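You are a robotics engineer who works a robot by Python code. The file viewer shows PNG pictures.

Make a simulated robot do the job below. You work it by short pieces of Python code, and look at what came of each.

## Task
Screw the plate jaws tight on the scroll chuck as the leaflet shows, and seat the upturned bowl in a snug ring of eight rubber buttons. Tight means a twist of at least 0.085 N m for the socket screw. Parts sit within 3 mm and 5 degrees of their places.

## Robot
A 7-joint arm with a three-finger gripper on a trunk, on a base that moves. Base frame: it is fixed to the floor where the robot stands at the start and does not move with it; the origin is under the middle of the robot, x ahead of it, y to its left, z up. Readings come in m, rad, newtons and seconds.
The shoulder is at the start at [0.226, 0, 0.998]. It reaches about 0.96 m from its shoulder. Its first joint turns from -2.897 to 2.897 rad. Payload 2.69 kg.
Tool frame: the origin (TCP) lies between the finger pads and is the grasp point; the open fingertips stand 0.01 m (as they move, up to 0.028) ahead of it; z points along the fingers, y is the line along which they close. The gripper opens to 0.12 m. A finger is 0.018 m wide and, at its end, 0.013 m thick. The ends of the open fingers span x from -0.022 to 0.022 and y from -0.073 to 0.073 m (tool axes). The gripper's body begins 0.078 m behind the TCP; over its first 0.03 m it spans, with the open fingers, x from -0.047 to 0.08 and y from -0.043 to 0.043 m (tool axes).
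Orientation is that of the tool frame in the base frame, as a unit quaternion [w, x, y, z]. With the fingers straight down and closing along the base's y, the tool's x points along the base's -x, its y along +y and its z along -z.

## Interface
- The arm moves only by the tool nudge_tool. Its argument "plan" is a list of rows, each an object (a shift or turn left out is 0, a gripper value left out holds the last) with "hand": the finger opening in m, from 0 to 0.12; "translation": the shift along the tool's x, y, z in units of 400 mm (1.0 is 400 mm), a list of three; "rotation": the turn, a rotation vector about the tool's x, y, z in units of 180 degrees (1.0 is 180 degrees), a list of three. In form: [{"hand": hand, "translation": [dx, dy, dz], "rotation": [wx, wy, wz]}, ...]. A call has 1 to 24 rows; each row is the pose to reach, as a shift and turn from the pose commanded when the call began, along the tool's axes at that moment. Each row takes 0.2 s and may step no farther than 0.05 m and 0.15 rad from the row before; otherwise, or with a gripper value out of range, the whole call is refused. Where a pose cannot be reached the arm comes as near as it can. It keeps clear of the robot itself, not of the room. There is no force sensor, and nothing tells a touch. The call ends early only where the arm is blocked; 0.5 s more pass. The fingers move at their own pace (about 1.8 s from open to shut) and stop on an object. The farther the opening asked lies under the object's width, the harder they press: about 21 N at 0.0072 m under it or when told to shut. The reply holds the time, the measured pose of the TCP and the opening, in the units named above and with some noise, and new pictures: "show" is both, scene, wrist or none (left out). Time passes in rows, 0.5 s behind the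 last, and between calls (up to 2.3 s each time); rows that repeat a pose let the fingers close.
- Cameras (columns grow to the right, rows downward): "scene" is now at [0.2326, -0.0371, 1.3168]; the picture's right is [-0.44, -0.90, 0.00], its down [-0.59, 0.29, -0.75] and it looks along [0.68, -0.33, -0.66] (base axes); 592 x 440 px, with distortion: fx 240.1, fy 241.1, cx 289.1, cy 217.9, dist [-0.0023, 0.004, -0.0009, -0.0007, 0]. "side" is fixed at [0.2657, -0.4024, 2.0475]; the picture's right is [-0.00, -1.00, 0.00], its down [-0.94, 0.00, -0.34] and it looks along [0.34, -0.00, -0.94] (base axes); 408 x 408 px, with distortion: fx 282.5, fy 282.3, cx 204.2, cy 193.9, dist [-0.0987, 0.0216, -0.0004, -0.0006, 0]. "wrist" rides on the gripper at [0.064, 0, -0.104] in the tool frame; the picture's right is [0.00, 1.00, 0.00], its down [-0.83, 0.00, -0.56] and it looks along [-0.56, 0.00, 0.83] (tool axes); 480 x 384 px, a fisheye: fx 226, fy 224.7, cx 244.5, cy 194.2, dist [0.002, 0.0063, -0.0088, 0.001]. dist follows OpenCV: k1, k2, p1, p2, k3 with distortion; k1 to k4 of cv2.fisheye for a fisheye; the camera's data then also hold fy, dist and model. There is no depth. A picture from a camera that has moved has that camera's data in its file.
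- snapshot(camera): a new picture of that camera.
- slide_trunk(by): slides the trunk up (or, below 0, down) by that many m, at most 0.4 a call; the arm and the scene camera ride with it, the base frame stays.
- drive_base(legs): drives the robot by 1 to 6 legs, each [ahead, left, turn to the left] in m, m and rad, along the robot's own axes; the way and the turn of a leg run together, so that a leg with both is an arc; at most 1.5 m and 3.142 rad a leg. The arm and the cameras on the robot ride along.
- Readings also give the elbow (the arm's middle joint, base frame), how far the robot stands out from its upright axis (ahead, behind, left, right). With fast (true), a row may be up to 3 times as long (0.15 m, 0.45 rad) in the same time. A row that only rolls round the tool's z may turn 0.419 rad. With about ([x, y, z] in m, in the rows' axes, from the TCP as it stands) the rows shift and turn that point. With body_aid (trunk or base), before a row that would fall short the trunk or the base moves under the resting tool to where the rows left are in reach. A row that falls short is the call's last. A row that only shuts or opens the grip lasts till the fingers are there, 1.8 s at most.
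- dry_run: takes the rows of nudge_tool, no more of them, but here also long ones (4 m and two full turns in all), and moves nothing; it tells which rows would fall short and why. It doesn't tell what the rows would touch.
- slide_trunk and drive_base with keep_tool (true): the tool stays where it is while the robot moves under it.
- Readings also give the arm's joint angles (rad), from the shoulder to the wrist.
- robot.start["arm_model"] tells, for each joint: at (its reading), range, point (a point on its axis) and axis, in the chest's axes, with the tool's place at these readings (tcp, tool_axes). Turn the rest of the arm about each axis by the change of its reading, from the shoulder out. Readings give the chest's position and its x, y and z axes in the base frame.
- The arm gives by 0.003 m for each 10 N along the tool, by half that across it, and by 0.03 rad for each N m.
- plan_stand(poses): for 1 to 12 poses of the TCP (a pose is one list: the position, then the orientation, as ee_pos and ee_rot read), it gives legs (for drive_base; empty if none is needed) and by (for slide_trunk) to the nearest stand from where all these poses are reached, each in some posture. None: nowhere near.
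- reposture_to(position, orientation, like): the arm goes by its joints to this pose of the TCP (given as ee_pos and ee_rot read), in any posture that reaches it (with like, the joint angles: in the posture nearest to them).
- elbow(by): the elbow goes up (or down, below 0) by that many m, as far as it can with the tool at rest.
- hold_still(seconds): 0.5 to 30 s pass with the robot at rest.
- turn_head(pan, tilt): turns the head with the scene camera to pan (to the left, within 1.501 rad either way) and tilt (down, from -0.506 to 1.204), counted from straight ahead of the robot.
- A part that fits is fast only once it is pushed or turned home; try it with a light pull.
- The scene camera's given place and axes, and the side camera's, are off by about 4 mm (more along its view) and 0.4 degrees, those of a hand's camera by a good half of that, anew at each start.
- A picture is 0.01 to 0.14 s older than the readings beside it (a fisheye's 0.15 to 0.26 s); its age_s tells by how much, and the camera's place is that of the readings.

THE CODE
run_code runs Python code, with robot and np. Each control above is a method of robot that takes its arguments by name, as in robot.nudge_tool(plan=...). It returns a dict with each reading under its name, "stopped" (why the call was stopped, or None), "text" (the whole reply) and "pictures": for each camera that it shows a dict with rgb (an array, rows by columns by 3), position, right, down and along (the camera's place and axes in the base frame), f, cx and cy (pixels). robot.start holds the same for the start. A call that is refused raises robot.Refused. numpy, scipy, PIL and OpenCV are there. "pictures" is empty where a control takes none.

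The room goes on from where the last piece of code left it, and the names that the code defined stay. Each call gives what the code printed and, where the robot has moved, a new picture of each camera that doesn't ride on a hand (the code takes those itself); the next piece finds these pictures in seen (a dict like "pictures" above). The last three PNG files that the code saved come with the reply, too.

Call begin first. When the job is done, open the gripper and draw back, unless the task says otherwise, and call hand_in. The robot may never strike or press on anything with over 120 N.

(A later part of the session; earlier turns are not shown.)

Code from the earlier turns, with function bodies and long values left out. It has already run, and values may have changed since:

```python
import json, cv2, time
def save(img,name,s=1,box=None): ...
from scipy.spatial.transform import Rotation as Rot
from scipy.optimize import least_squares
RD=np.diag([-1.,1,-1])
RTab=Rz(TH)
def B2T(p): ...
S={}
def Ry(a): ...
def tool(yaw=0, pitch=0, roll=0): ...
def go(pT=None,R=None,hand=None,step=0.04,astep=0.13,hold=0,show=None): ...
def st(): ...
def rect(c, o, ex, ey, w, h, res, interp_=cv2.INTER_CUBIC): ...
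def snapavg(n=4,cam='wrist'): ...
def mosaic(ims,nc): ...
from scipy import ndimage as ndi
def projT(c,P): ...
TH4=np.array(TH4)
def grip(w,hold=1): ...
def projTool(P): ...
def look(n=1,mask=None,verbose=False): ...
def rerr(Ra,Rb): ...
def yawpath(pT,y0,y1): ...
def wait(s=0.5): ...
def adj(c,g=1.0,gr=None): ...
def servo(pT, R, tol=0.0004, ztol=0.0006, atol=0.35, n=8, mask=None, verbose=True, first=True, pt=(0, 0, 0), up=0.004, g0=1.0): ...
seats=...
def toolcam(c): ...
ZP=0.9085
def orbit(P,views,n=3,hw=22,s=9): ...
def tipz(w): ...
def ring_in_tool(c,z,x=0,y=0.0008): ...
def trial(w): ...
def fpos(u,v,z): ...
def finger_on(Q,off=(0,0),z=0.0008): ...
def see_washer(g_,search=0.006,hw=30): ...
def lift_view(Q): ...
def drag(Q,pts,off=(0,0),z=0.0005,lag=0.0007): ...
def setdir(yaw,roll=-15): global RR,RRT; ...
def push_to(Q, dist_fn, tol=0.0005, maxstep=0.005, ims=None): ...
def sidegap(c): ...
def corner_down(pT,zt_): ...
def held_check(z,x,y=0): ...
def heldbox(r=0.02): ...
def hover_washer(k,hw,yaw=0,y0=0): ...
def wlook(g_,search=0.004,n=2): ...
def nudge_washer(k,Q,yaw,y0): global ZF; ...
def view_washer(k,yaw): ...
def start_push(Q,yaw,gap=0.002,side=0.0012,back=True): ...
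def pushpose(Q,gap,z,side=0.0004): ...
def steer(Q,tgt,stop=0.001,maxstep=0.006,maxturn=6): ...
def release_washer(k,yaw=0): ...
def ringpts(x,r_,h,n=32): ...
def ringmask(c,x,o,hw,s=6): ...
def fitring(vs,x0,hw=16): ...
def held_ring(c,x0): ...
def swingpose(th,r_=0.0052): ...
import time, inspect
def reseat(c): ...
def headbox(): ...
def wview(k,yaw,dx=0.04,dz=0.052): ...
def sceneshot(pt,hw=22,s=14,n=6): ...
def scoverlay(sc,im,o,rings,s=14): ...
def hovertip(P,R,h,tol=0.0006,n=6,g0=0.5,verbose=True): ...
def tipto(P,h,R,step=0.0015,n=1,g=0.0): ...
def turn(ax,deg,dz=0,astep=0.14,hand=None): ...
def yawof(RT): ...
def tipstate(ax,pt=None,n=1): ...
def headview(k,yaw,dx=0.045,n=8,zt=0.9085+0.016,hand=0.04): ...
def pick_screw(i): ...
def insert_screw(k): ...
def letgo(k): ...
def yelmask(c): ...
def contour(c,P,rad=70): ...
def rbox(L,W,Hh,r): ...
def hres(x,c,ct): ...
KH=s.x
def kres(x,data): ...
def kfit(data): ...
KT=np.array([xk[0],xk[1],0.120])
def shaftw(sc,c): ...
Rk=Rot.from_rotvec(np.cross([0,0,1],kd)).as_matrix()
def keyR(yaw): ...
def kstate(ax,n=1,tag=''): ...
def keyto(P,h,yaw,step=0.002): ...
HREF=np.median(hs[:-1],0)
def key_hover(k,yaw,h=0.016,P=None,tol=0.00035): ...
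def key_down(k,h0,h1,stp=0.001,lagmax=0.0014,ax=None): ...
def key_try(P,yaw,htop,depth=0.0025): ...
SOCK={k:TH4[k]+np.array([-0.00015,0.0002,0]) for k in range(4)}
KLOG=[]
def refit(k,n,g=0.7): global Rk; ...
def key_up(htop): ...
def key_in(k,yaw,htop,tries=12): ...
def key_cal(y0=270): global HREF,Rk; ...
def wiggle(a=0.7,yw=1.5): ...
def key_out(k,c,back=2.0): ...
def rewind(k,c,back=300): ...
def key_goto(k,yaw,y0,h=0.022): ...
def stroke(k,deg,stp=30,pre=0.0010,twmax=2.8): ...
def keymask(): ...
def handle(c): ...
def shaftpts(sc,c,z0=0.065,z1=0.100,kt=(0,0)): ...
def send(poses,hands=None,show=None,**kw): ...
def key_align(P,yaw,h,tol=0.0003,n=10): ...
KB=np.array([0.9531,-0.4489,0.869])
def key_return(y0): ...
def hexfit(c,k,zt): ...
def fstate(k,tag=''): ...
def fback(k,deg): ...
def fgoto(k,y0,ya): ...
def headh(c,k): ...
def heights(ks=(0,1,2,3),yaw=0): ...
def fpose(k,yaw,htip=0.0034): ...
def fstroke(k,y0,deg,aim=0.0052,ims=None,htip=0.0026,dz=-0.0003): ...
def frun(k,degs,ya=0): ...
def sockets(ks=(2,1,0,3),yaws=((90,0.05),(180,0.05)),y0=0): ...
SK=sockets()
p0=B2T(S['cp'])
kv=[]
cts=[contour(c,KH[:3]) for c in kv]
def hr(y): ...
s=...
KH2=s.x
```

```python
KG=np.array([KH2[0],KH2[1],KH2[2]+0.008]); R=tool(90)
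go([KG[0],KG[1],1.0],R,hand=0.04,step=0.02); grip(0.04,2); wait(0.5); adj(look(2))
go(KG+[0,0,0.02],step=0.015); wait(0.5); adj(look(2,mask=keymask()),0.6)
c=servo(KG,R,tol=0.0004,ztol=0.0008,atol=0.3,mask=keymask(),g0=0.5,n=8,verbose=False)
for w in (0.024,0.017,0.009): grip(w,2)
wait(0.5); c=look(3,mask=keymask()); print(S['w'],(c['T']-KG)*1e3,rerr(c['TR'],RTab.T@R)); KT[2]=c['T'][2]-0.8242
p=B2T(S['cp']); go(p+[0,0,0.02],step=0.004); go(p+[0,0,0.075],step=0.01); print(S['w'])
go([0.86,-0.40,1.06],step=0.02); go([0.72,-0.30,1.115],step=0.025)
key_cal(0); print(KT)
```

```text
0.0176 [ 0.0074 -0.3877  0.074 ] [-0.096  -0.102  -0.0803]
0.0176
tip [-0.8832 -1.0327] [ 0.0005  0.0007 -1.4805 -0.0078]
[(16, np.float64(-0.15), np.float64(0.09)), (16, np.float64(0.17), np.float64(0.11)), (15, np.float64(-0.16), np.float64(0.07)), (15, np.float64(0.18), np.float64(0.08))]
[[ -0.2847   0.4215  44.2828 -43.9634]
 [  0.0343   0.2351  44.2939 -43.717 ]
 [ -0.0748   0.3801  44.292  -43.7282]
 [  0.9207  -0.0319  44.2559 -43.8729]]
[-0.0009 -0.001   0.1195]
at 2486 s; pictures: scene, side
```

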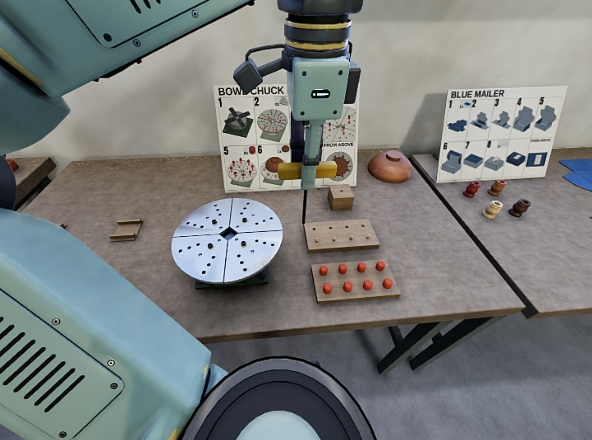

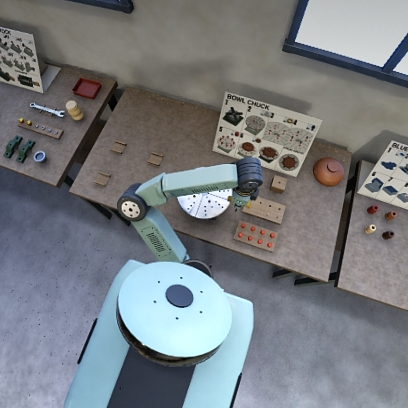

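```python
for k in range(4): SOCK[k]=np.r_[SK[k][1][0][:2]-[0.0002,0],TH4[k][2]]
KY={3:182.3,0:221,1:182,2:192.3}; HT=0.0071
def key_in(k,yaw,htop,tries=9):
    offs=[0,0,0,4,-4,4,-4,8,-8]
    for j in range(tries):
        c=key_try(SOCK[k],yaw+offs[j],htop)
        if c['tip'][2]-ZP<htop-0.0011: break
        key_up(htop)
    else: raise RuntimeError('key did not enter')
    for i in range(4):
        if c['lag'][2]>0.0006 and c['tip'][2]-ZP<htop-0.003: return c
        if c['lag'][2]>0.0025: break
        go(B2T(S['cp'])-[0,0,0.001]); c=kstate(SOCK[k])
    if c['tip'][2]-ZP<htop-0.0025: return c
    raise RuntimeError('no bottom')
def tighten(k,c,stp=3,maxdeg=60,tw=2.5):
    tw0=c['hd'][0]; done=0
    while done<maxdeg:
        turn(B2T(S['cp']+S['cR']@KT),-stp); done+=stp; c=kstate(SOCK[k],tag='%3d'%done); KLOG.append((k,c['yaw'],c['tip'].copy(),c['hd'].copy(),c['rot'].copy(),S['w']))
        if abs(c['hd'][0]-tw0)>tw or S['w']>0.0195: break
    return c
k=3; key_goto(k,KY[k],270,0.03); keyto(SOCK[k],HT+0.006,KY[k],0.008); wait(0.5); adj(look(mask=keymask()),0.5); keyto(SOCK[k],HT+0.0025,KY[k],0.004)
c=key_in(k,KY[k],HT); c=tighten(k,c)
```

```text
align 9 e [0.4  0.05 0.31] tilt [ 0.16 -0.09  0.02]
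 yaw -177.7 tip-ax [-0.43 -0.01] h 4.86 lag [-0.03  0.04  0.26] rot [ 0.33 -0.06  0.01] hd [ 0.13 -0.01 -0.17  0.1 ] w 0.0176 j7 -0.91
 yaw -177.7 tip-ax [-0.41 -0.06] h 3.80 lag [-0.01 -0.01  0.2 ] rot [ 0.21 -0.03  0.  ] hd [ 0.13 -0.   -0.17  0.1 ] w 0.0176 j7 -0.91
 yaw -177.7 tip-ax [-0.4  -0.08] h 3.49 lag [ 0.01 -0.02  0.89] rot [ 0.14 -0.06  0.  ] hd [ 0.13 -0.   -0.17  0.11] w 0.0176 j7 -0.91
  3 yaw 179.8 tip-ax [-0.24  0.04] h 3.51 lag [0.16 0.09 0.91] rot [0.23 0.13 0.47] hd [ 0.09  0.03 -0.16  0.1 ] w 0.0176 j7 -0.87
  6 yaw 176.5 tip-ax [-0.36  0.08] h 3.41 lag [0.04 0.13 0.81] rot [ 0.33 -0.05  0.25] hd [ 0.07  0.03 -0.16  0.13] w 0.0176 j7 -0.82
  9 yaw 173.6 tip-ax [-0.31  0.07] h 3.47 lag [0.09 0.13 0.87] rot [ 0.4  -0.16  0.28] hd [ 0.16 -0.01 -0.16  0.04] w 0.0176 j7 -0.76
 12 yaw 170.5 tip-ax [-0.27  0.12] h 3.47 lag [0.13 0.17 0.87] rot [ 0.39 -0.1   0.2 ] hd [ 0.08 -0.   -0.14 -0.23] w 0.0176 j7 -0.71
 15 yaw 167.7 tip-ax [-0.28  0.1 ] h 3.46 lag [0.12 0.15 0.86] rot [ 0.38 -0.06  0.38] hd [ 0.04  0.03 -0.14  0.09] w 0.0176 j7 -0.67
 18 yaw 164.4 tip-ax [-0.29  0.14] h 3.47 lag [0.11 0.19 0.87] rot [ 0.39 -0.02  0.14] hd [ 0.    0.01 -0.13  0.14] w 0.0176 j7 -0.60
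 21 yaw 161.6 tip-ax [-0.25  0.13] h 3.45 lag [0.15 0.19 0.85] rot [ 0.42 -0.    0.32] hd [-0.03  0.02 -0.15  0.13] w 0.0176 j7 -0.56
 24 yaw 158.5 tip-ax [-0.12  0.17] h 3.45 lag [0.28 0.22 0.85] rot [ 0.41 -0.07  0.23] hd [-0.14  0.01 -0.15  0.09] w 0.0176 j7 -0.51
 27 yaw 155.6 tip-ax [-0.15  0.2 ] h 3.44 lag [0.25 0.25 0.84] rot [ 0.38 -0.09  0.34] hd [-0.16  0.01 -0.14  0.06] w 0.0178 j7 -0.45
 30 yaw 152.8 tip-ax [-0.13  0.24] h 3.59 lag [0.27 0.29 0.99] rot [ 0.41 -0.03  0.48] hd [-0.15 -0.01 -0.12  0.09] w 0.0178 j7 -0.40
 33 yaw 149.3 tip-ax [-0.09  0.22] h 3.57 lag [0.31 0.27 0.97] rot [ 0.43 -0.02 -0.03] hd [-0.12 -0.05 -0.14  0.1 ] w 0.0178 j7 -0.35
 36 yaw 146.5 tip-ax [-0.21  0.06] h 3.63 lag [0.19 0.11 1.03] rot [ 0.26 -0.34  0.19] hd [-0.26 -0.01 -0.11  0.08] w 0.0178 j7 -0.28
 39 yaw 143.7 tip-ax [-0.12  0.06] h 3.60 lag [0.28 0.11 1.  ] rot [ 0.54 -0.35  0.46] hd [-0.28  0.   -0.07 -0.07] w 0.0178 j7 -0.24
 42 yaw 140.3 tip-ax [-0.13 -0.03] h 3.56 lag [0.27 0.02 0.96] rot [ 0.27 -0.27  0.04] hd [-0.2  -0.04 -0.08  0.02] w 0.0178 j7 -0.19
 45 yaw 137.8 tip-ax [-0.15 -0.14] h 3.63 lag [ 0.25 -0.09  1.03] rot [ 0.35 -0.21  0.56] hd [-0.21 -0.07 -0.06  0.08] w 0.0178 j7 -0.13
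 48 yaw 134.6 tip-ax [-0.21 -0.11] h 3.56 lag [ 0.19 -0.05  0.96] rot [ 0.35 -0.22  0.31] hd [-0.22 -0.04 -0.1   0.12] w 0.0178 j7 -0.08
 51 yaw 131.6 tip-ax [-0.13 -0.1 ] h 3.57 lag [ 0.27 -0.05  0.97] rot [ 0.26 -0.14  0.29] hd [-0.23 -0.05 -0.12  0.  ] w 0.0178 j7 -0.03
 54 yaw 128.7 tip-ax [-0.09 -0.03] h 3.58 lag [0.31 0.02 0.98] rot [ 0.28 -0.12  0.45] hd [-0.27 -0.04 -0.12  0.01] w 0.0178 j7 0.03
 57 yaw 125.4 tip-ax [-0.05  0.  ] h 3.55 lag [0.35 0.05 0.95] rot [ 0.33 -0.15  0.16] hd [-0.28 -0.08 -0.14  0.03] w 0.0178 j7 0.08
 60 yaw 122.8 tip-ax [-0.11  0.06] h 3.53 lag [0.29 0.11 0.93] rot [ 0.38 -0.33  0.51] hd [-0.26 -0.07 -0.13  0.02] w 0.0178 j7 0.12
at 2523 s; pictures: scene, side
```

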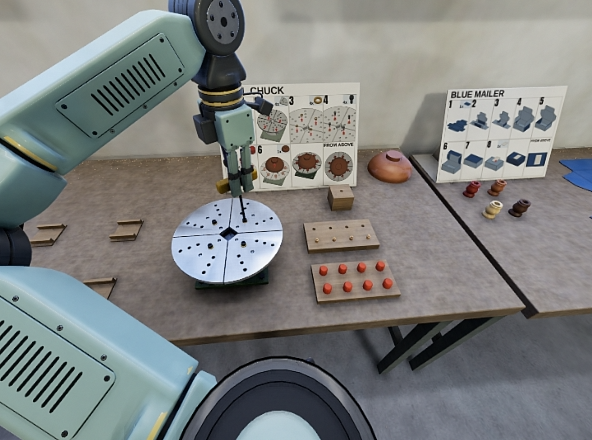

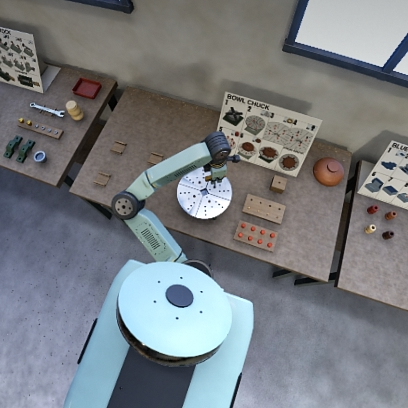

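```python
c=tighten(3,c,stp=5,maxdeg=60,tw=1.5)
```

```text
5 yaw 117.6 tip-ax [-0.03  0.02] h 3.56 lag [0.37 0.07 0.96] rot [ 0.37 -0.26  0.32] hd [-0.25 -0.08 -0.16  0.02] w 0.0178 j7 0.23
 10 yaw 112.5 tip-ax [0.04 0.19] h 3.51 lag [0.44 0.24 0.91] rot [ 0.36 -0.33  0.23] hd [-0.33 -0.11 -0.19  0.01] w 0.0178 j7 0.31
 15 yaw 107.4 tip-ax [0.11 0.22] h 3.52 lag [0.51 0.27 0.92] rot [ 0.36 -0.42  0.12] hd [-0.31 -0.14 -0.19  0.01] w 0.0178 j7 0.39
 20 yaw 102.3 tip-ax [0.22 0.23] h 3.52 lag [0.62 0.29 0.92] rot [ 0.31 -0.46 -0.01] hd [-0.38 -0.1  -0.18  0.05] w 0.0178 j7 0.48
 25 yaw 97.6 tip-ax [0.21 0.26] h 3.52 lag [0.61 0.31 0.92] rot [ 0.34 -0.4   0.35] hd [-0.37 -0.14 -0.17 -0.04] w 0.0178 j7 0.56
 30 yaw 92.4 tip-ax [0.04 0.23] h 3.50 lag [0.44 0.29 0.9 ] rot [ 0.2  -0.45  0.13] hd [-0.27 -0.18 -0.17 -0.02] w 0.0178 j7 0.66
 35 yaw 87.3 tip-ax [-0.16  0.09] h 3.56 lag [0.24 0.14 0.96] rot [ 0.17 -0.23 -0.  ] hd [-0.29 -0.15 -0.14  0.01] w 0.0178 j7 0.74
 40 yaw 82.4 tip-ax [-0.15  0.14] h 3.50 lag [0.25 0.19 0.9 ] rot [ 0.1  -0.43  0.08] hd [-0.22 -0.21 -0.12  0.02] w 0.0178 j7 0.85
 45 yaw 77.1 tip-ax [-0.27  0.2 ] h 3.45 lag [0.13 0.25 0.85] rot [ 0.11 -0.53 -0.17] hd [-0.24 -0.11 -0.09  0.12] w 0.0178 j7 0.93
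 50 yaw 71.9 tip-ax [0.04 0.09] h 3.49 lag [0.45 0.15 0.89] rot [ 0.11 -0.45 -0.4 ] hd [-0.12 -0.13 -0.12  0.23] w 0.0178 j7 1.01
 55 yaw 66.7 tip-ax [-0.18 -0.01] h 3.56 lag [0.22 0.04 0.96] rot [ 0.03 -0.63 -0.55] hd [-0.01 -0.05 -0.16  0.28] w 0.0179 j7 1.09
 60 yaw 61.7 tip-ax [-0.18 -0.12] h 3.64 lag [ 0.22 -0.07  1.04] rot [ 0.01 -0.5  -0.56] hd [ 0.11 -0.01 -0.14  0.14] w 0.0179 j7 1.20
at 2537 s; pictures: scene, side
```

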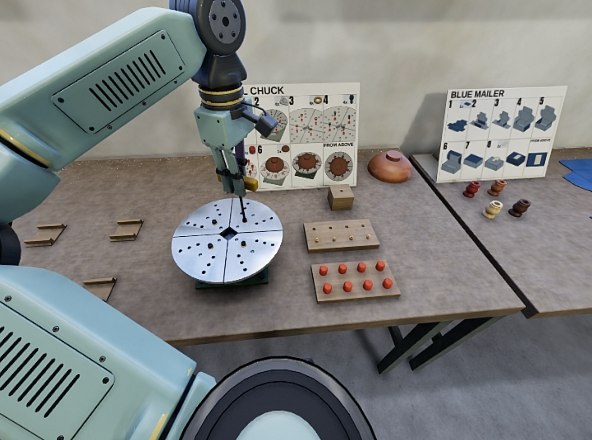

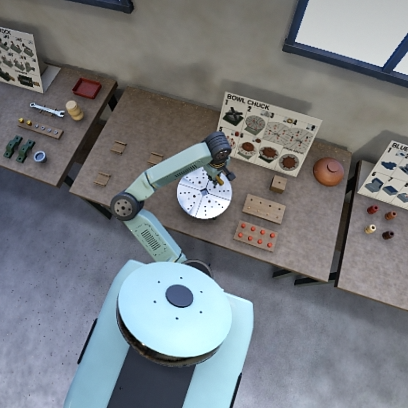

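```python
for dg in (0,1,1,1,1,1,1,-1,-1,-1,-1,-1,-1):
    if dg: turn(B2T(S['cp']+S['cR']@KT),dg)
    c=kstate(SOCK[3],n=3,tag='%2d'%dg)
sc,im,o=sceneshot(KT,hw=24,s=16,n=8); save(im,'a.png'); save(c['rgb'][::-1,::-1],'b.png',2); seats(c)
```

```text
0 yaw 61.7 tip-ax [-0.19 -0.13] h 3.61 lag [ 0.21 -0.08  1.01] rot [ 0.01 -0.5  -0.56] hd [ 0.1  -0.   -0.14  0.14] w 0.0179 j7 1.20
 1 yaw 62.9 tip-ax [-0.18 -0.12] h 3.57 lag [ 0.22 -0.06  0.97] rot [ 0.   -0.34 -0.34] hd [ 0.21 -0.01 -0.17  0.22] w 0.0179 j7 1.18
 1 yaw 63.6 tip-ax [-0.12 -0.13] h 3.56 lag [ 0.28 -0.08  0.96] rot [-0.04 -0.35 -0.69] hd [ 0.25 -0.02 -0.16  0.18] w 0.0179 j7 1.17
 1 yaw 64.5 tip-ax [-0.15 -0.19] h 3.52 lag [ 0.25 -0.14  0.92] rot [-0.07 -0.37 -0.75] hd [ 0.33 -0.04 -0.17  0.18] w 0.0179 j7 1.16
 1 yaw 66.0 tip-ax [-0.12 -0.11] h 3.48 lag [ 0.28 -0.06  0.88] rot [-0.05 -0.38 -0.27] hd [ 0.48 -0.06 -0.16  0.18] w 0.018 j7 1.13
 1 yaw 66.8 tip-ax [-0.12 -0.14] h 3.44 lag [ 0.28 -0.09  0.84] rot [-0.1  -0.39 -0.52] hd [ 0.49 -0.08 -0.19  0.2 ] w 0.018 j7 1.12
 1 yaw 67.9 tip-ax [-0.11 -0.07] h 3.45 lag [ 0.29 -0.02  0.85] rot [ 0.06 -0.42 -0.37] hd [ 0.55 -0.09 -0.18  0.21] w 0.018 j7 1.10
-1 yaw 67.3 tip-ax [-0.08 -0.06] h 3.46 lag [ 0.32 -0.01  0.86] rot [-0.02 -0.4   0.02] hd [ 0.5  -0.07 -0.18  0.23] w 0.018 j7 1.11
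-1 yaw 66.3 tip-ax [-0.1  -0.09] h 3.45 lag [ 0.3  -0.03  0.85] rot [-0.02 -0.33  0.06] hd [ 0.49 -0.07 -0.17  0.15] w 0.018 j7 1.13
-1 yaw 65.4 tip-ax [-0.04 -0.04] h 3.50 lag [0.36 0.01 0.9 ] rot [-0.05 -0.32  0.08] hd [ 0.49 -0.08 -0.18  0.16] w 0.018 j7 1.15
-1 yaw 64.6 tip-ax [-0.03 -0.12] h 3.52 lag [ 0.37 -0.06  0.92] rot [-0.01 -0.36  0.32] hd [ 0.45 -0.06 -0.2   0.22] w 0.018 j7 1.16
-1 yaw 63.6 tip-ax [ 0.03 -0.1 ] h 3.51 lag [ 0.43 -0.04  0.91] rot [ 0.02 -0.37  0.27] hd [ 0.44 -0.07 -0.2   0.21] w 0.018 j7 1.17
-1 yaw 62.3 tip-ax [-0.11 -0.1 ] h 3.42 lag [ 0.29 -0.05  0.82] rot [ 0.02 -0.29 -0.01] hd [ 0.4  -0.06 -0.18  0.13] w 0.018 j7 1.19
   3 [-0.54  0.33  0.  ] [ 0.    0.   -0.22]   2 [-0.66  0.31  0.  ] [0.   0.   0.11]   1 [0.07 0.01 0.  ] [ 0.    0.   -0.23]   0 [-0.2   0.44  0.  ] [ 0.    0.   -0.03]
at 2549 s; pictures: scene, side, a.png, b.png
```

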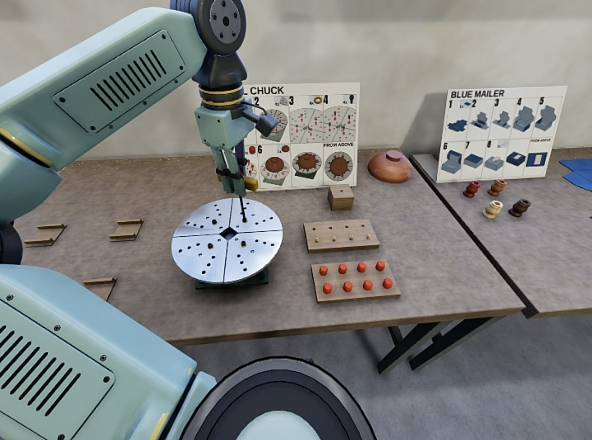

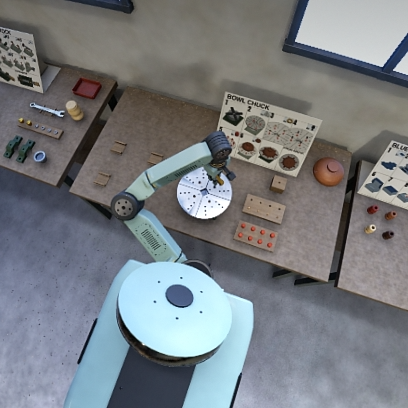

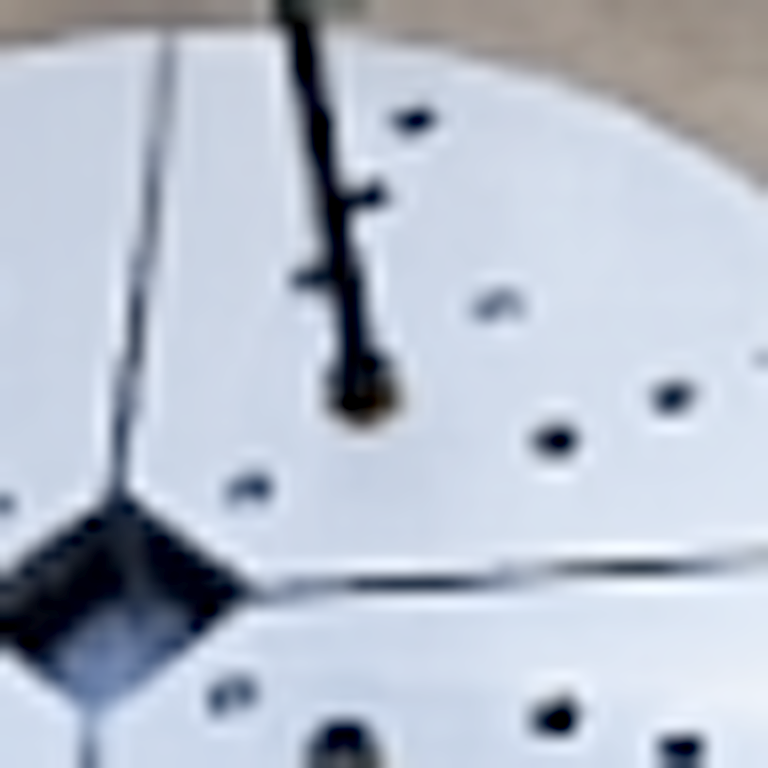

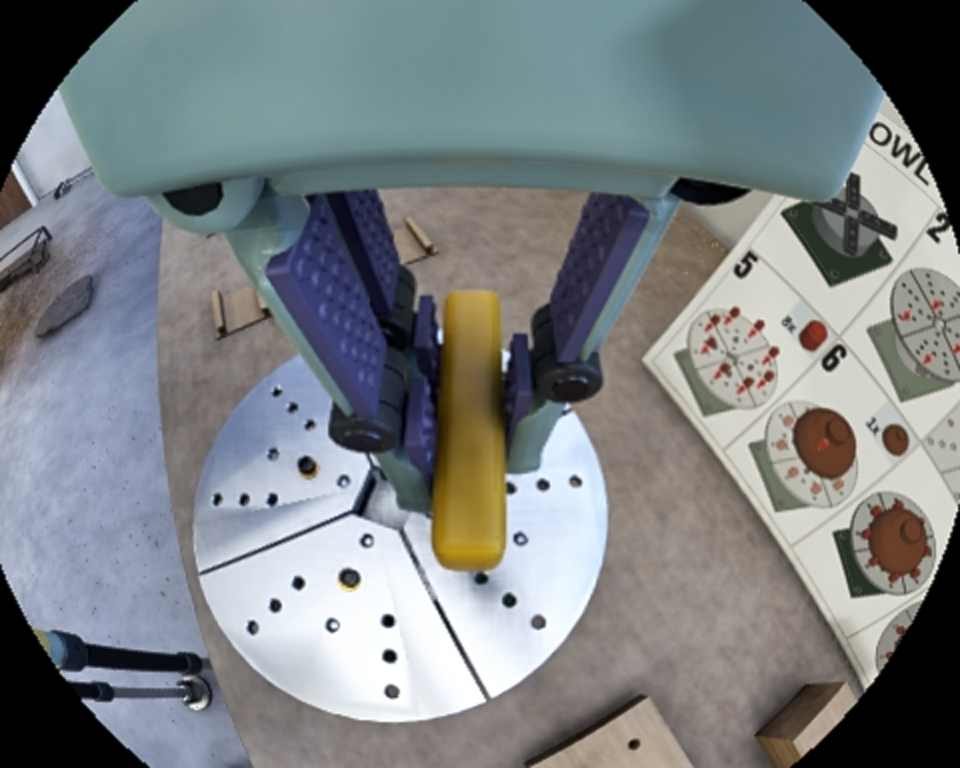

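```python
def yawavg(n=3):
    cs=[look(2,mask=keymask()) for i in range(n)]; return np.mean([yawof(c['TR']) for c in cs]),np.mean([handle(c)-HREF for c in cs],0),np.mean([c['T'] for c in cs],0),cs[-1]
def springtest():
    wait(0.5); y1,h1,T1,c1=yawavg(); w1=S['w']; grip(0.0205,2); wait(0.5); y2,h2,T2,c2=yawavg(); w2=S['w']
    print('held yaw %.3f hd'%y1,np.round(h1,2),w1,'| eased yaw %.3f hd'%y2,np.round(h2,2),w2,'moved',np.round((T2-T1)*1e3,2),'torque %.3f'%(np.radians(y1-y2)/0.03)); return c2
for i in range(4):
    turn(B2T(S['cp']+S['cR']@KT),-3); c=kstate(SOCK[3],n=2)
c=springtest()
grip(0.009,2); wait(0.5); y3,h3,T3,c=yawavg(); print(y3,h3,S['w'])
```

```text
yaw 59.7 tip-ax [-0.04 -0.14] h 3.46 lag [ 0.36 -0.08  0.86] rot [ 0.03 -0.26  0.47] hd [ 0.36 -0.04 -0.14  0.1 ] w 0.018 j7 1.23
 yaw 56.7 tip-ax [-0.05  0.02] h 3.45 lag [0.35 0.07 0.85] rot [ 0.03 -0.3   0.43] hd [ 0.33 -0.04 -0.14  0.  ] w 0.0178 j7 1.28
 yaw 53.7 tip-ax [-0.28  0.12] h 3.45 lag [0.12 0.17 0.85] rot [ 0.03 -0.14  0.41] hd [ 0.3  -0.01 -0.16 -0.19] w 0.0178 j7 1.33
 yaw 50.7 tip-ax [-0.18  0.1 ] h 3.47 lag [0.22 0.15 0.87] rot [ 0.05 -0.13  0.43] hd [ 0.2   0.03 -0.18 -0.28] w 0.0178 j7 1.37
held yaw 50.715 hd [ 0.17  0.04 -0.2  -0.29] 0.0178 | eased yaw 50.736 hd [-15.75   7.27  -7.37   1.17] 0.021 moved [-0.1  -0.11 -0.99] torque -0.012
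50.72650343756853 [-12.7923   6.8524  -2.9449   3.2727] 0.0177
at 2556 s; pictures: scene, side
```

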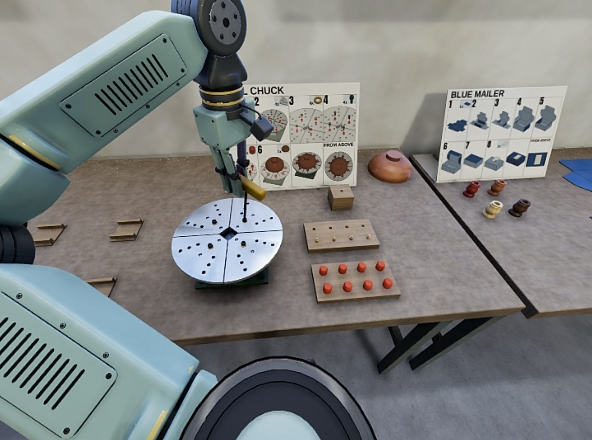

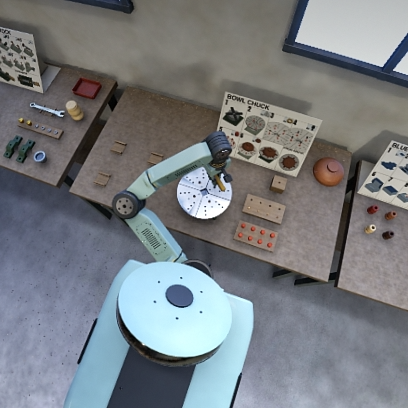

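```python
c=look(4,mask=keymask()); sc,im,o=sceneshot([0,0,0.06],hw=40,s=10,n=8); save(im,'a.png'); save(c['rgb'][::-1,::-1],'b.png',2); st()
```

```text
T [ 0.8179 -0.1836  1.0301] cmd [ 0.8177 -0.1831  1.0306] rot err deg [ 0.1737 -0.2508  0.5993] w 0.0177 q [-1.14   1.909  1.075  1.859  1.072  1.925  1.374] t 2556.0
at 2556 s; pictures: a.png, b.png
```

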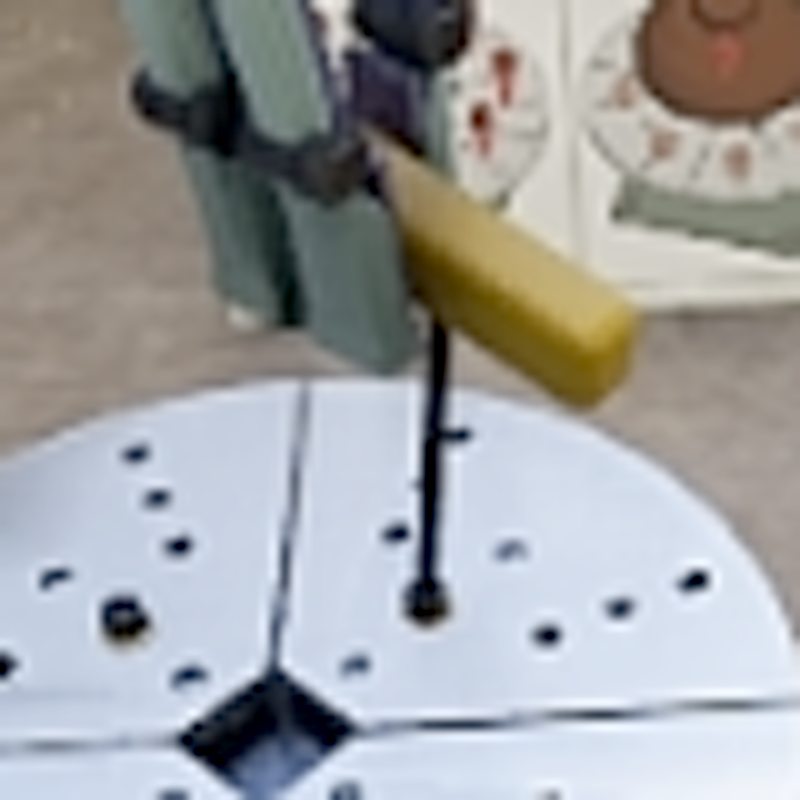

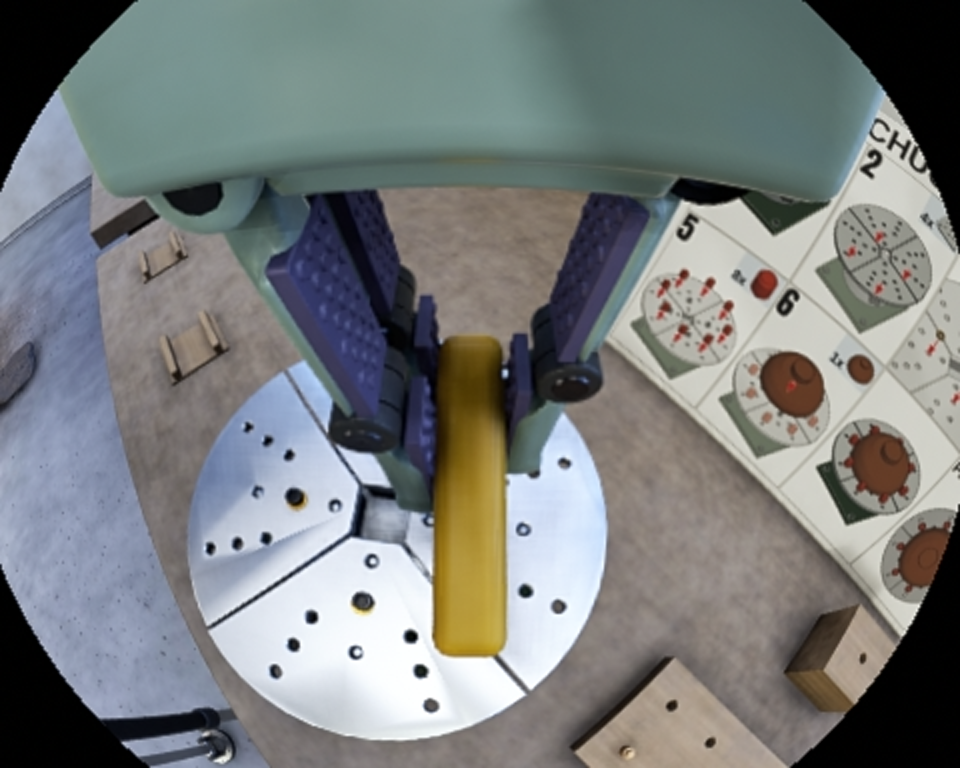

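```python
ct_=contour(c,c['T']+c['TR']@[0.03,0,0.005]); ctl=toolcam(c)
def hres2(y):
    Rr=Ry(y[2]); P=rbox(*KH[4:8])@Rr.T+[y[0],0.0003,y[1]]; hl=cv2.convexHull(projT(ctl,P@RD.T).astype(np.float32))
    return np.array([cv2.pointPolygonTest(hl,(float(a),float(b)),True) for a,b in ct_])
tipT=c['TR'].T@(np.r_[SOCK[3][:2],ZP+0.0037]-c['T']); print('tip in tool',tipT)
def f(y):
    cen=np.array([tipT[0],tipT[2]])-0.1115*np.array([np.sin(y[0]),np.cos(y[0])]); return hres2([cen[0],cen[1],y[0]])
for a in range(-18,-7): print(a,np.round(np.mean(np.abs(np.clip(f([np.radians(a)]),-3,3))),2),end='; ')
```

```text
tip in tool [-0.0009 -0.0013  0.1182]
-18 2.27; -17 2.28; -16 2.3; -15 2.32; -14 2.32; -13 2.29; -12 2.03; -11 2.14; -10 2.35; -9 2.37; -8 2.38;
at 2556 s; pictures: none, as the robot has not moved
```

```python
g_=sc['rgb'].astype(float).mean(2); best=[]
for a in np.arange(-18,-6,0.25):
    for du in np.arange(-2.5,0.6,0.1):
        d=np.array([np.sin(np.radians(a)),0,np.cos(np.radians(a))]); P=(tipT-np.linspace(0.012,0.075,30)[:,None]*d)@c['TR'].T+c['T']; uv=projT(sc,P)
        best.append((ndi.map_coordinates(g_,[uv[:,1],uv[:,0]+du],order=3).mean() if False else ndi.map_coordinates(g_,[uv[:,1],uv[:,0]+du],order=1).mean(),a,du))
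best.sort(); print(best[:5])
im2=im.copy(); a,du=best[0][1:]; d=np.array([np.sin(np.radians(a)),0,np.cos(np.radians(a))])
uv=(projT(sc,(tipT-np.array([0,0.1])[:,None]*d)@c['TR'].T+c['T'])+[du,0]-o+.5)*10-.5; cv2.polylines(im2,[np.round(uv).astype(np.int32)],False,(0,255,0),1)
w_=cv2.resize(c['rgb'],None,fx=3,fy=3,interpolation=cv2.INTER_CUBIC); cen=tipT-0.1115*d
hl=cv2.convexHull(((projT(ctl,(rbox(*KH[4:8])@Ry(np.radians(a)).T+[cen[0],0.0003,cen[2]])@RD.T)+.5)*3-.5).astype(np.int32)); cv2.polylines(w_,[hl],True,(0,255,0),1); print(cen)
save(im2,'a.png'); save(w_[::-1,::-1][400:1100,500:950],'b.png')
```

```text
[(np.float64(9.339858597680381), np.float64(-12.25), np.float64(-1.9999999999999996)), (np.float64(9.572674621943358), np.float64(-12.5), np.float64(-2.0999999999999996)), (np.float64(9.822249912702414), np.float64(-12.5), np.float64(-1.9999999999999996)), (np.float64(9.879946522188716), np.float64(-12.75), np.float64(-2.0999999999999996)), (np.float64(9.923654291949298), np.float64(-12.0), np.float64(-1.8999999999999995))]
[ 0.0227 -0.0013  0.0092]
at 2556 s; pictures: a.png, b.png
```

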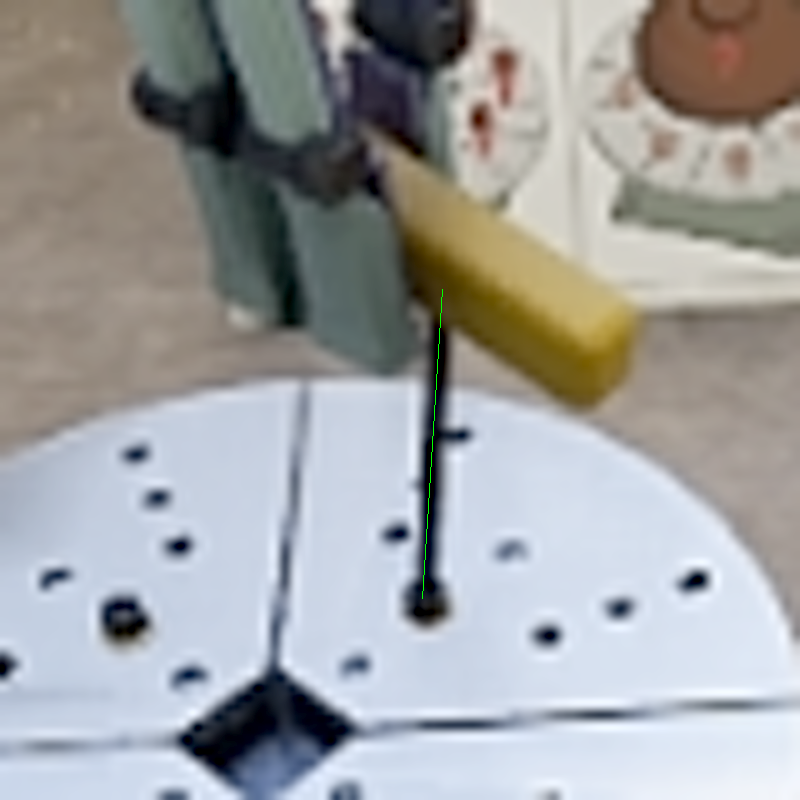

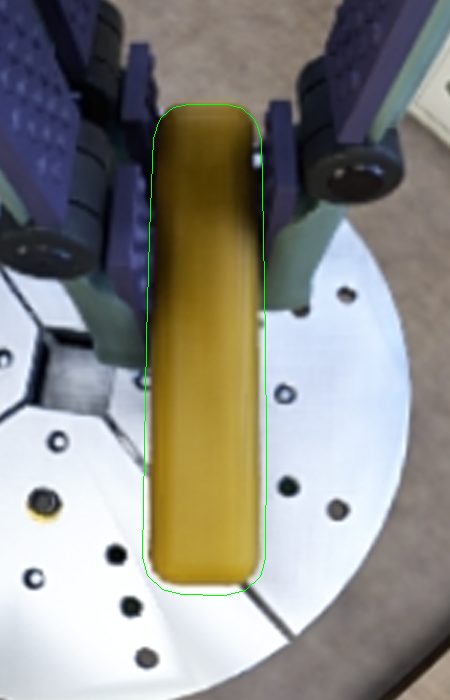

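```python
def keymask():
    m=np.ones((384,480),np.uint8); cv2.fillConvexPoly(m,cv2.convexHull(np.round(projTool([[x,y,z] for x in(-0.05,KXM) for y in(-0.016,0.016) for z in (-0.018,0.03)])).astype(np.int32)),0); return m
KXM=0.075
def setkey(tip,d):
    global Rk,KD
    KT[:]=tip; KD=np.array(d,float)/np.linalg.norm(d); ax=np.cross([0,0,1],KD); Rk=Rot.from_rotvec(ax/np.linalg.norm(ax)*np.arccos(KD[2])).as_matrix()
setkey(tipT,[-np.sin(np.radians(12)),-0.012,np.cos(np.radians(12))])
adj(c); tipB=S['cp']+S['cR']@KT; R0=S['cR'].copy(); R1=keyR(50.7); rv=Rot.from_matrix(R1@R0.T).as_rotvec(); ps=[]
for i in range(1,13):
    Rn=Rot.from_rotvec(rv*i/12).as_matrix()@R0; ps.append((tipB-Rn@KT,Rn))
send(ps)
def kst(ax,tag=''):
    wait(0.5); c=look(1,mask=keymask()); t=c['T']+c['TR']@KT; tc=B2T(S['cp']+S['cR']@KT); c['tip']=t; c['lag']=t-tc
    print(tag,'tip-ax',np.round((t-ax)[:2]*1e3,2),'h %.2f'%((t[2]-ZP)*1e3),'lag',np.round((t-tc)*1e3,2),'w',S['w']); return c
c=kst(SOCK[3])
for i in range(5):
    go(B2T(S['cp'])+[0,0,0.0013]); c=kst(SOCK[3])
    if c['lag'][2]<-0.002: break
```

```text
tip-ax [-0.57 -0.04] h 4.02 lag [-0.57 -0.04  0.32] w 0.0177
 tip-ax [-0.23 -0.04] h 5.35 lag [-0.23 -0.04  0.35] w 0.0177
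 tip-ax [-0.15  0.35] h 6.08 lag [-0.15  0.35 -0.22] w 0.0177
 tip-ax [-0.09  0.25] h 7.91 lag [-0.09  0.25  0.31] w 0.0177
 tip-ax [-0.06  0.35] h 9.08 lag [-0.06  0.35  0.18] w 0.0177
 tip-ax [-0.03  0.37] h 10.90 lag [-0.03  0.37  0.7 ] w 0.0177
at 2564 s; pictures: scene, side
```

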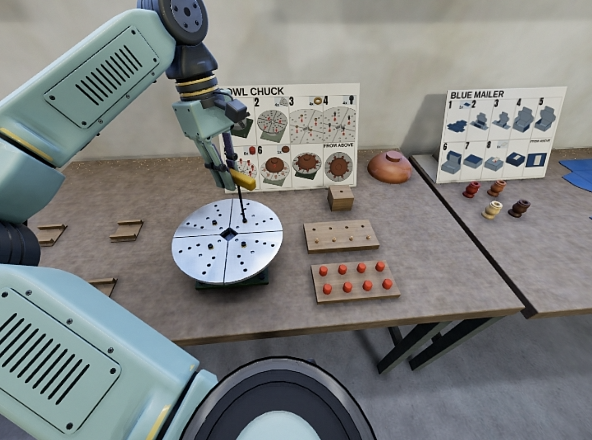

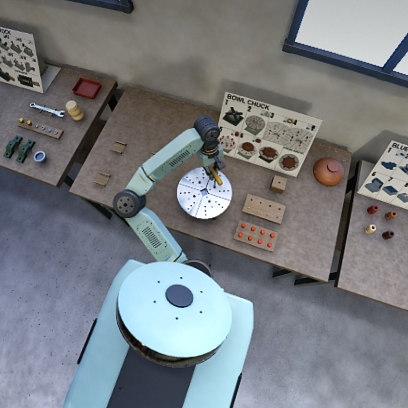

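```python
go(B2T(S['cp'])+[0,0,0.03],step=0.008)
def shaftpts2(sc,c,s0=0.015,s1=0.06):
    g=(sc['rgb'].astype(float)).mean(2); f=lambda s_:projT(sc,c['T']+c['TR']@(KT-KD*s_))
    a,b=f(s1),f(s0); out=[]
    for r_ in range(int(np.ceil(a[1])),int(b[1])+1):
        u=a[0]+(b[0]-a[0])*(r_-a[1])/(b[1]-a[1]); u0=int(round(u-1.5)); k=u0-3+np.argmin(g[r_,u0-3:u0+4])
        seg=g[r_,k-4:k+5]; bg=np.linspace(seg[0],seg[-1],9); d=1-seg/bg; d[[0,-1]]=0
        out.append((k-4+(d*np.arange(9)).sum()/d.sum(),r_))
    return np.array(out)
def key_cal2(yaws,P=(0.73,-0.305)):
    data=[]
    for yaw in yaws:
        keyto(P,0.995-ZP,yaw,0.03); wait(1); c=look(3,mask=keymask()); sc=snapavg(5,'scene'); data.append((c,sc,shaftpts2(sc,c))); adj(c,0.5)
    def rs(x):
        r=[]
        for c,sc,pts in data:
            tip=KT+[x[0],x[1],0]; d=KD+[x[2],x[3],0]; a,b=projT(sc,np.array([tip-0.06*d,tip])@c['TR'].T+c['T'])
            r.append(pts[:,0]-(a[0]+(b[0]-a[0])*(pts[:,1]-a[1])/(b[1]-a[1]))-x[4]-x[5]*(pts[:,1]-b[1]))
        return r
    s=least_squares(lambda x:np.r_[np.concatenate(rs(x)),x[2]/0.02*0.1,x[3]/0.005*0.1,(x[4]+1.49)*2,(x[5]+0.0075)/0.002*0.2],[0,0,0,0,-1.49,-0.0075],x_scale=[1e-3,1e-3,.01,.01,1,.01],loss='soft_l1',f_scale=0.15); x=s.x
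    print('d tip',x[:2]*1e3,'d dir',np.degrees(x[2:4]),x[4:],[(len(r_),round(r_.mean(),2),round(r_.std(),2)) for r_ in rs(x)])
    setkey(KT+[x[0],x[1],0],KD+[x[2],x[3],0]); return data
dat=key_cal2((-10,80,170)); print(KT,KD)
def key_return(y0):
    t=B2T(S['cp']+S['cR']@KT); keyto(t,0.085,y0,0.02); n=int(np.ceil(abs(90-y0)/100)) or 1
    for j in range(1,n+1): keyto(t+(KB-t)*j/n*0.6,0.085,y0+(90-y0)*j/n,0.025)
    keyto(KB,0.06,90,0.025); wait(0.5); adj(look(mask=keymask(),verbose=True),0.8)
    keyto(KB,0.869+0.02-ZP,90,0.015); wait(0.5); adj(look(mask=keymask()),0.6); keyto(KB,0.869+0.006-ZP,90,0.005)
    c=key_align(KB,90,0.869+0.005-ZP,tol=0.0004)
    for z in (0.870,0.8675,0.865,0.860,0.850,0.840,0.830,0.8265,0.8245,0.8235,0.8225,0.8215):
        keyto(KB,z-ZP,90,0.003); c=kst(KB,tag='%.4f'%z)
        if c['lag'][2]>0.0015: break
    return c
c=key_return(170)
sc,im,o=sceneshot([0,0,0.05],hw=30,s=12,n=4); save(im,'a.png')
```

```text
d tip [ 0.102  -0.2594] d dir [0.098  0.1355] [-1.6641 -0.0069] [(20, np.float64(-0.01), np.float64(0.07)), (20, np.float64(-0.0), np.float64(0.09)), (20, np.float64(-0.01), np.float64(0.08))]
[-0.0008 -0.0016  0.1182] [-0.2063 -0.0096  0.9784]
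loc n 174 0 mad 0.055 d [-0.5422 -0.1495  0.7633] [-0.0081 -0.0668 -0.0852] sig [0.1912 0.2597 0.2048]
 align 9 e [ 0.18 -0.23  0.72] tilt [-0.12 -0.19  0.01]
0.8700 tip-ax [-0.75  0.27] h -38.18 lag [-0.75  0.27  0.32] w 0.0177
0.8675 tip-ax [-0.7   0.27] h -40.44 lag [-0.7   0.27  0.56] w 0.0177
0.8650 tip-ax [0.37 0.06] h -41.96 lag [0.37 0.06 1.54] w 0.0177
at 2597 s; pictures: scene, side, a.png
```

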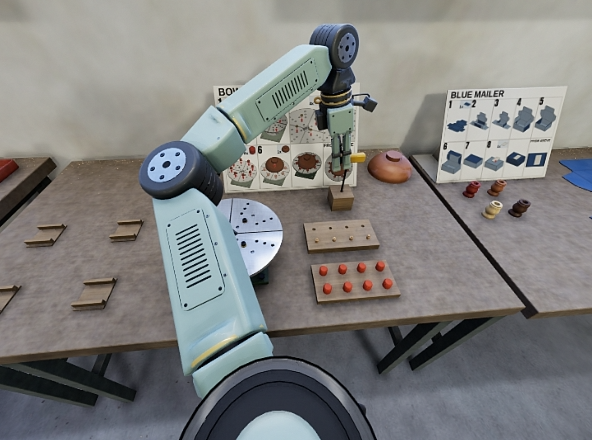

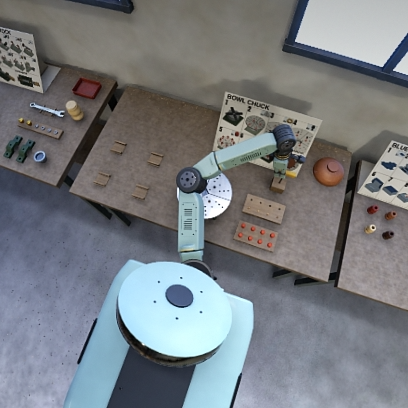

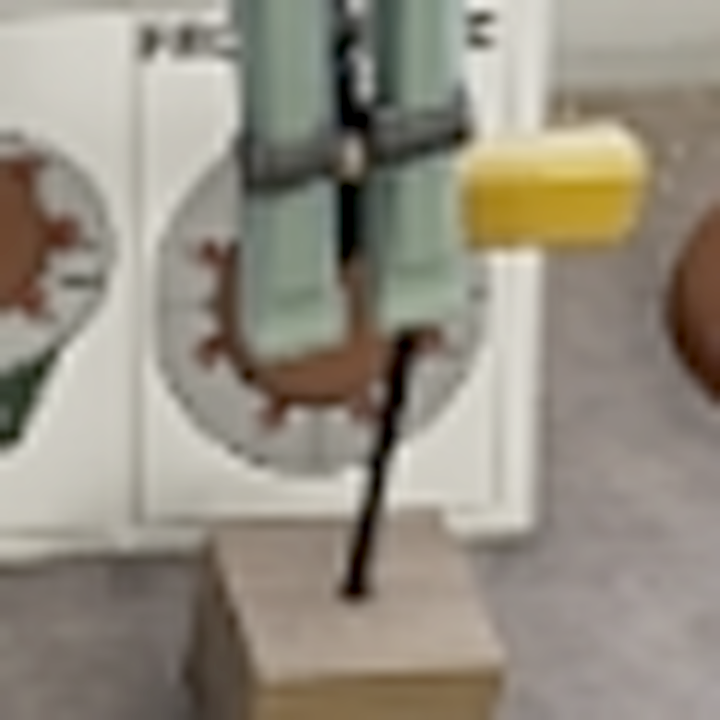

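```python
ok=True
for z in (0.864,0.863,0.860,0.855,0.850,0.840,0.830,0.8265,0.8245,0.8235,0.8225,0.8215):
    keyto(KB,z-ZP,90,0.003); c=kst(KB,tag='%.4f'%z)
    if c['lag'][2]>0.0022: break
```

```text
0.8640 tip-ax [0.37 0.06] h -42.91 lag [0.37 0.06 1.59] w 0.0177
0.8630 tip-ax [0.34 0.13] h -44.17 lag [0.34 0.13 1.33] w 0.0177
0.8600 tip-ax [0.26 0.22] h -46.29 lag [0.26 0.22 2.21] w 0.0177
at 2600 s; pictures: scene, side
```

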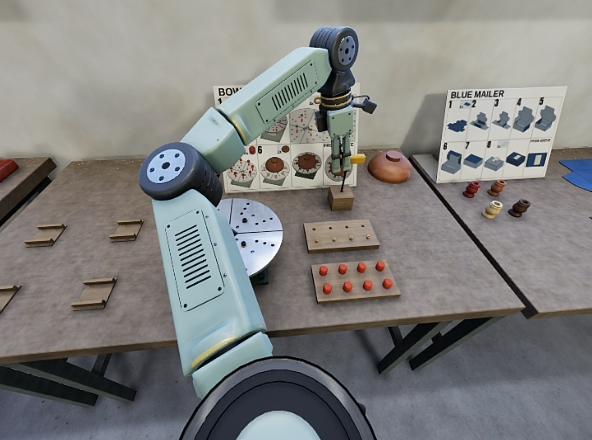

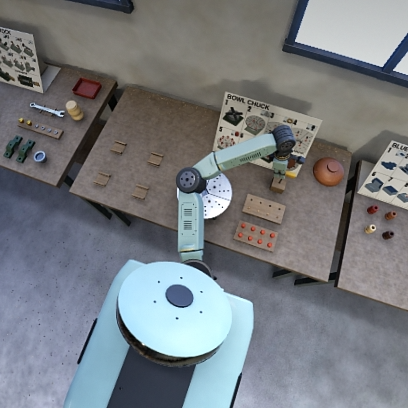

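```python
for z in (0.862,0.8635,0.861,0.858):
    keyto(KB,z-ZP,90,0.003); c=kst(KB,tag='%.4f'%z)
print(rerr(c['TR'],RTab.T@keyR(90)))
```

```text
0.8620 tip-ax [0.28 0.2 ] h -45.43 lag [0.28 0.2  1.07] w 0.0177
0.8635 tip-ax [0.29 0.1 ] h -43.70 lag [0.29 0.1  1.3 ] w 0.0177
0.8610 tip-ax [0.12 0.25] h -46.49 lag [0.12 0.25 1.01] w 0.0177
0.8580 tip-ax [0.28 0.02] h -48.81 lag [0.28 0.02 1.69] w 0.0177
[ 0.1978 -0.0268  0.0506]
at 2604 s; pictures: scene, side
```

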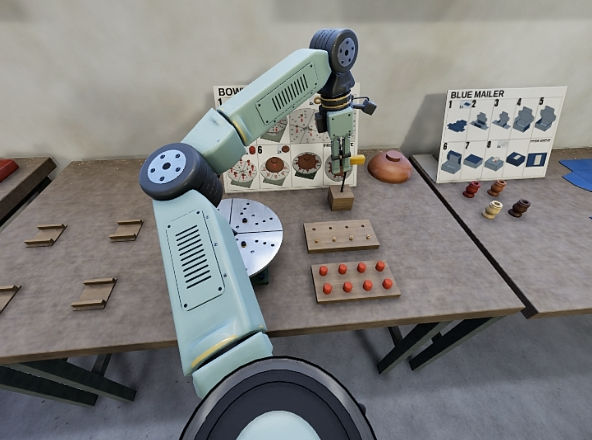

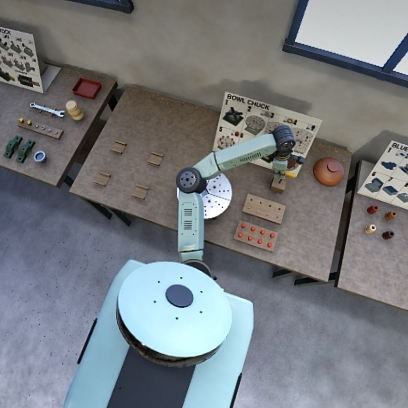

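```python
S['cp'][2]+=0.0013
for z in (0.850,0.840,0.830,0.8265,0.8245,0.8235,0.8225,0.8215):
    keyto(KB,z-ZP,90,0.003); c=kst(KB,tag='%.4f'%z)
    if c['lag'][2]>0.0015: break
if c['tip'][2]<0.827:
    go(B2T(S['cp'])+[0,0,0.0014]); grip(0.022,2); grip(0.04,2); go(B2T(S['cp'])+[0,0,0.03],step=0.008); go(B2T(S['cp'])+[0,0,0.04],tool(90),step=0.02); wait(0.7)
    ck=look(3,verbose=True); adj(ck); save(ck['rgb'][::-1,::-1],'b.png',1.5)
    go([0.85,-0.28,1.0],tool(90),step=0.03); go([0.80,-0.18,0.98],tool(180),step=0.03)
    ims=[]
    for dx in (0.04,0.05,0.06):
        c=headview(3,180,dx,n=8,zt=ZP+0.013); P,ph,sc_,v=hexfit(c,3,ZP+0.0071); print(np.round((P-TH4[3])[:2]*1e3,2),round(ph,1),round(sc_,1)); ims.append(v)
    save(mosaic(ims,3),'a.png')
```

```text
0.8500 tip-ax [0.18 0.15] h -59.87 lag [ 0.18  0.15 -1.37] w 0.0177
0.8400 tip-ax [ 0.34 -0.26] h -69.51 lag [ 0.34 -0.26 -1.01] w 0.0177
0.8300 tip-ax [ 0.36 -0.48] h -79.22 lag [ 0.36 -0.48 -0.72] w 0.0177
0.8265 tip-ax [0.59 0.43] h -82.88 lag [ 0.59  0.43 -0.88] w 0.0177
0.8245 tip-ax [0.44 0.18] h -84.36 lag [ 0.44  0.18 -0.36] w 0.0177
0.8235 tip-ax [0.34 0.28] h -84.34 lag [0.34 0.28 0.66] w 0.0177
0.8225 tip-ax [0.35 0.18] h -84.34 lag [0.35 0.18 1.66] w 0.0177
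loc n 178 0 mad 0.094 d [-0.2148  0.6289  0.2263] [-0.0898 -0.0469  0.133 ] sig [0.0893 0.0891 0.0575]
[0.04 0.32] 21.9 -7.4
[0.15 0.43] -28.1 -23.2
[0.17 0.44] 27.3 -33.2
at 2628 s; pictures: scene, side, b.png, a.png
```

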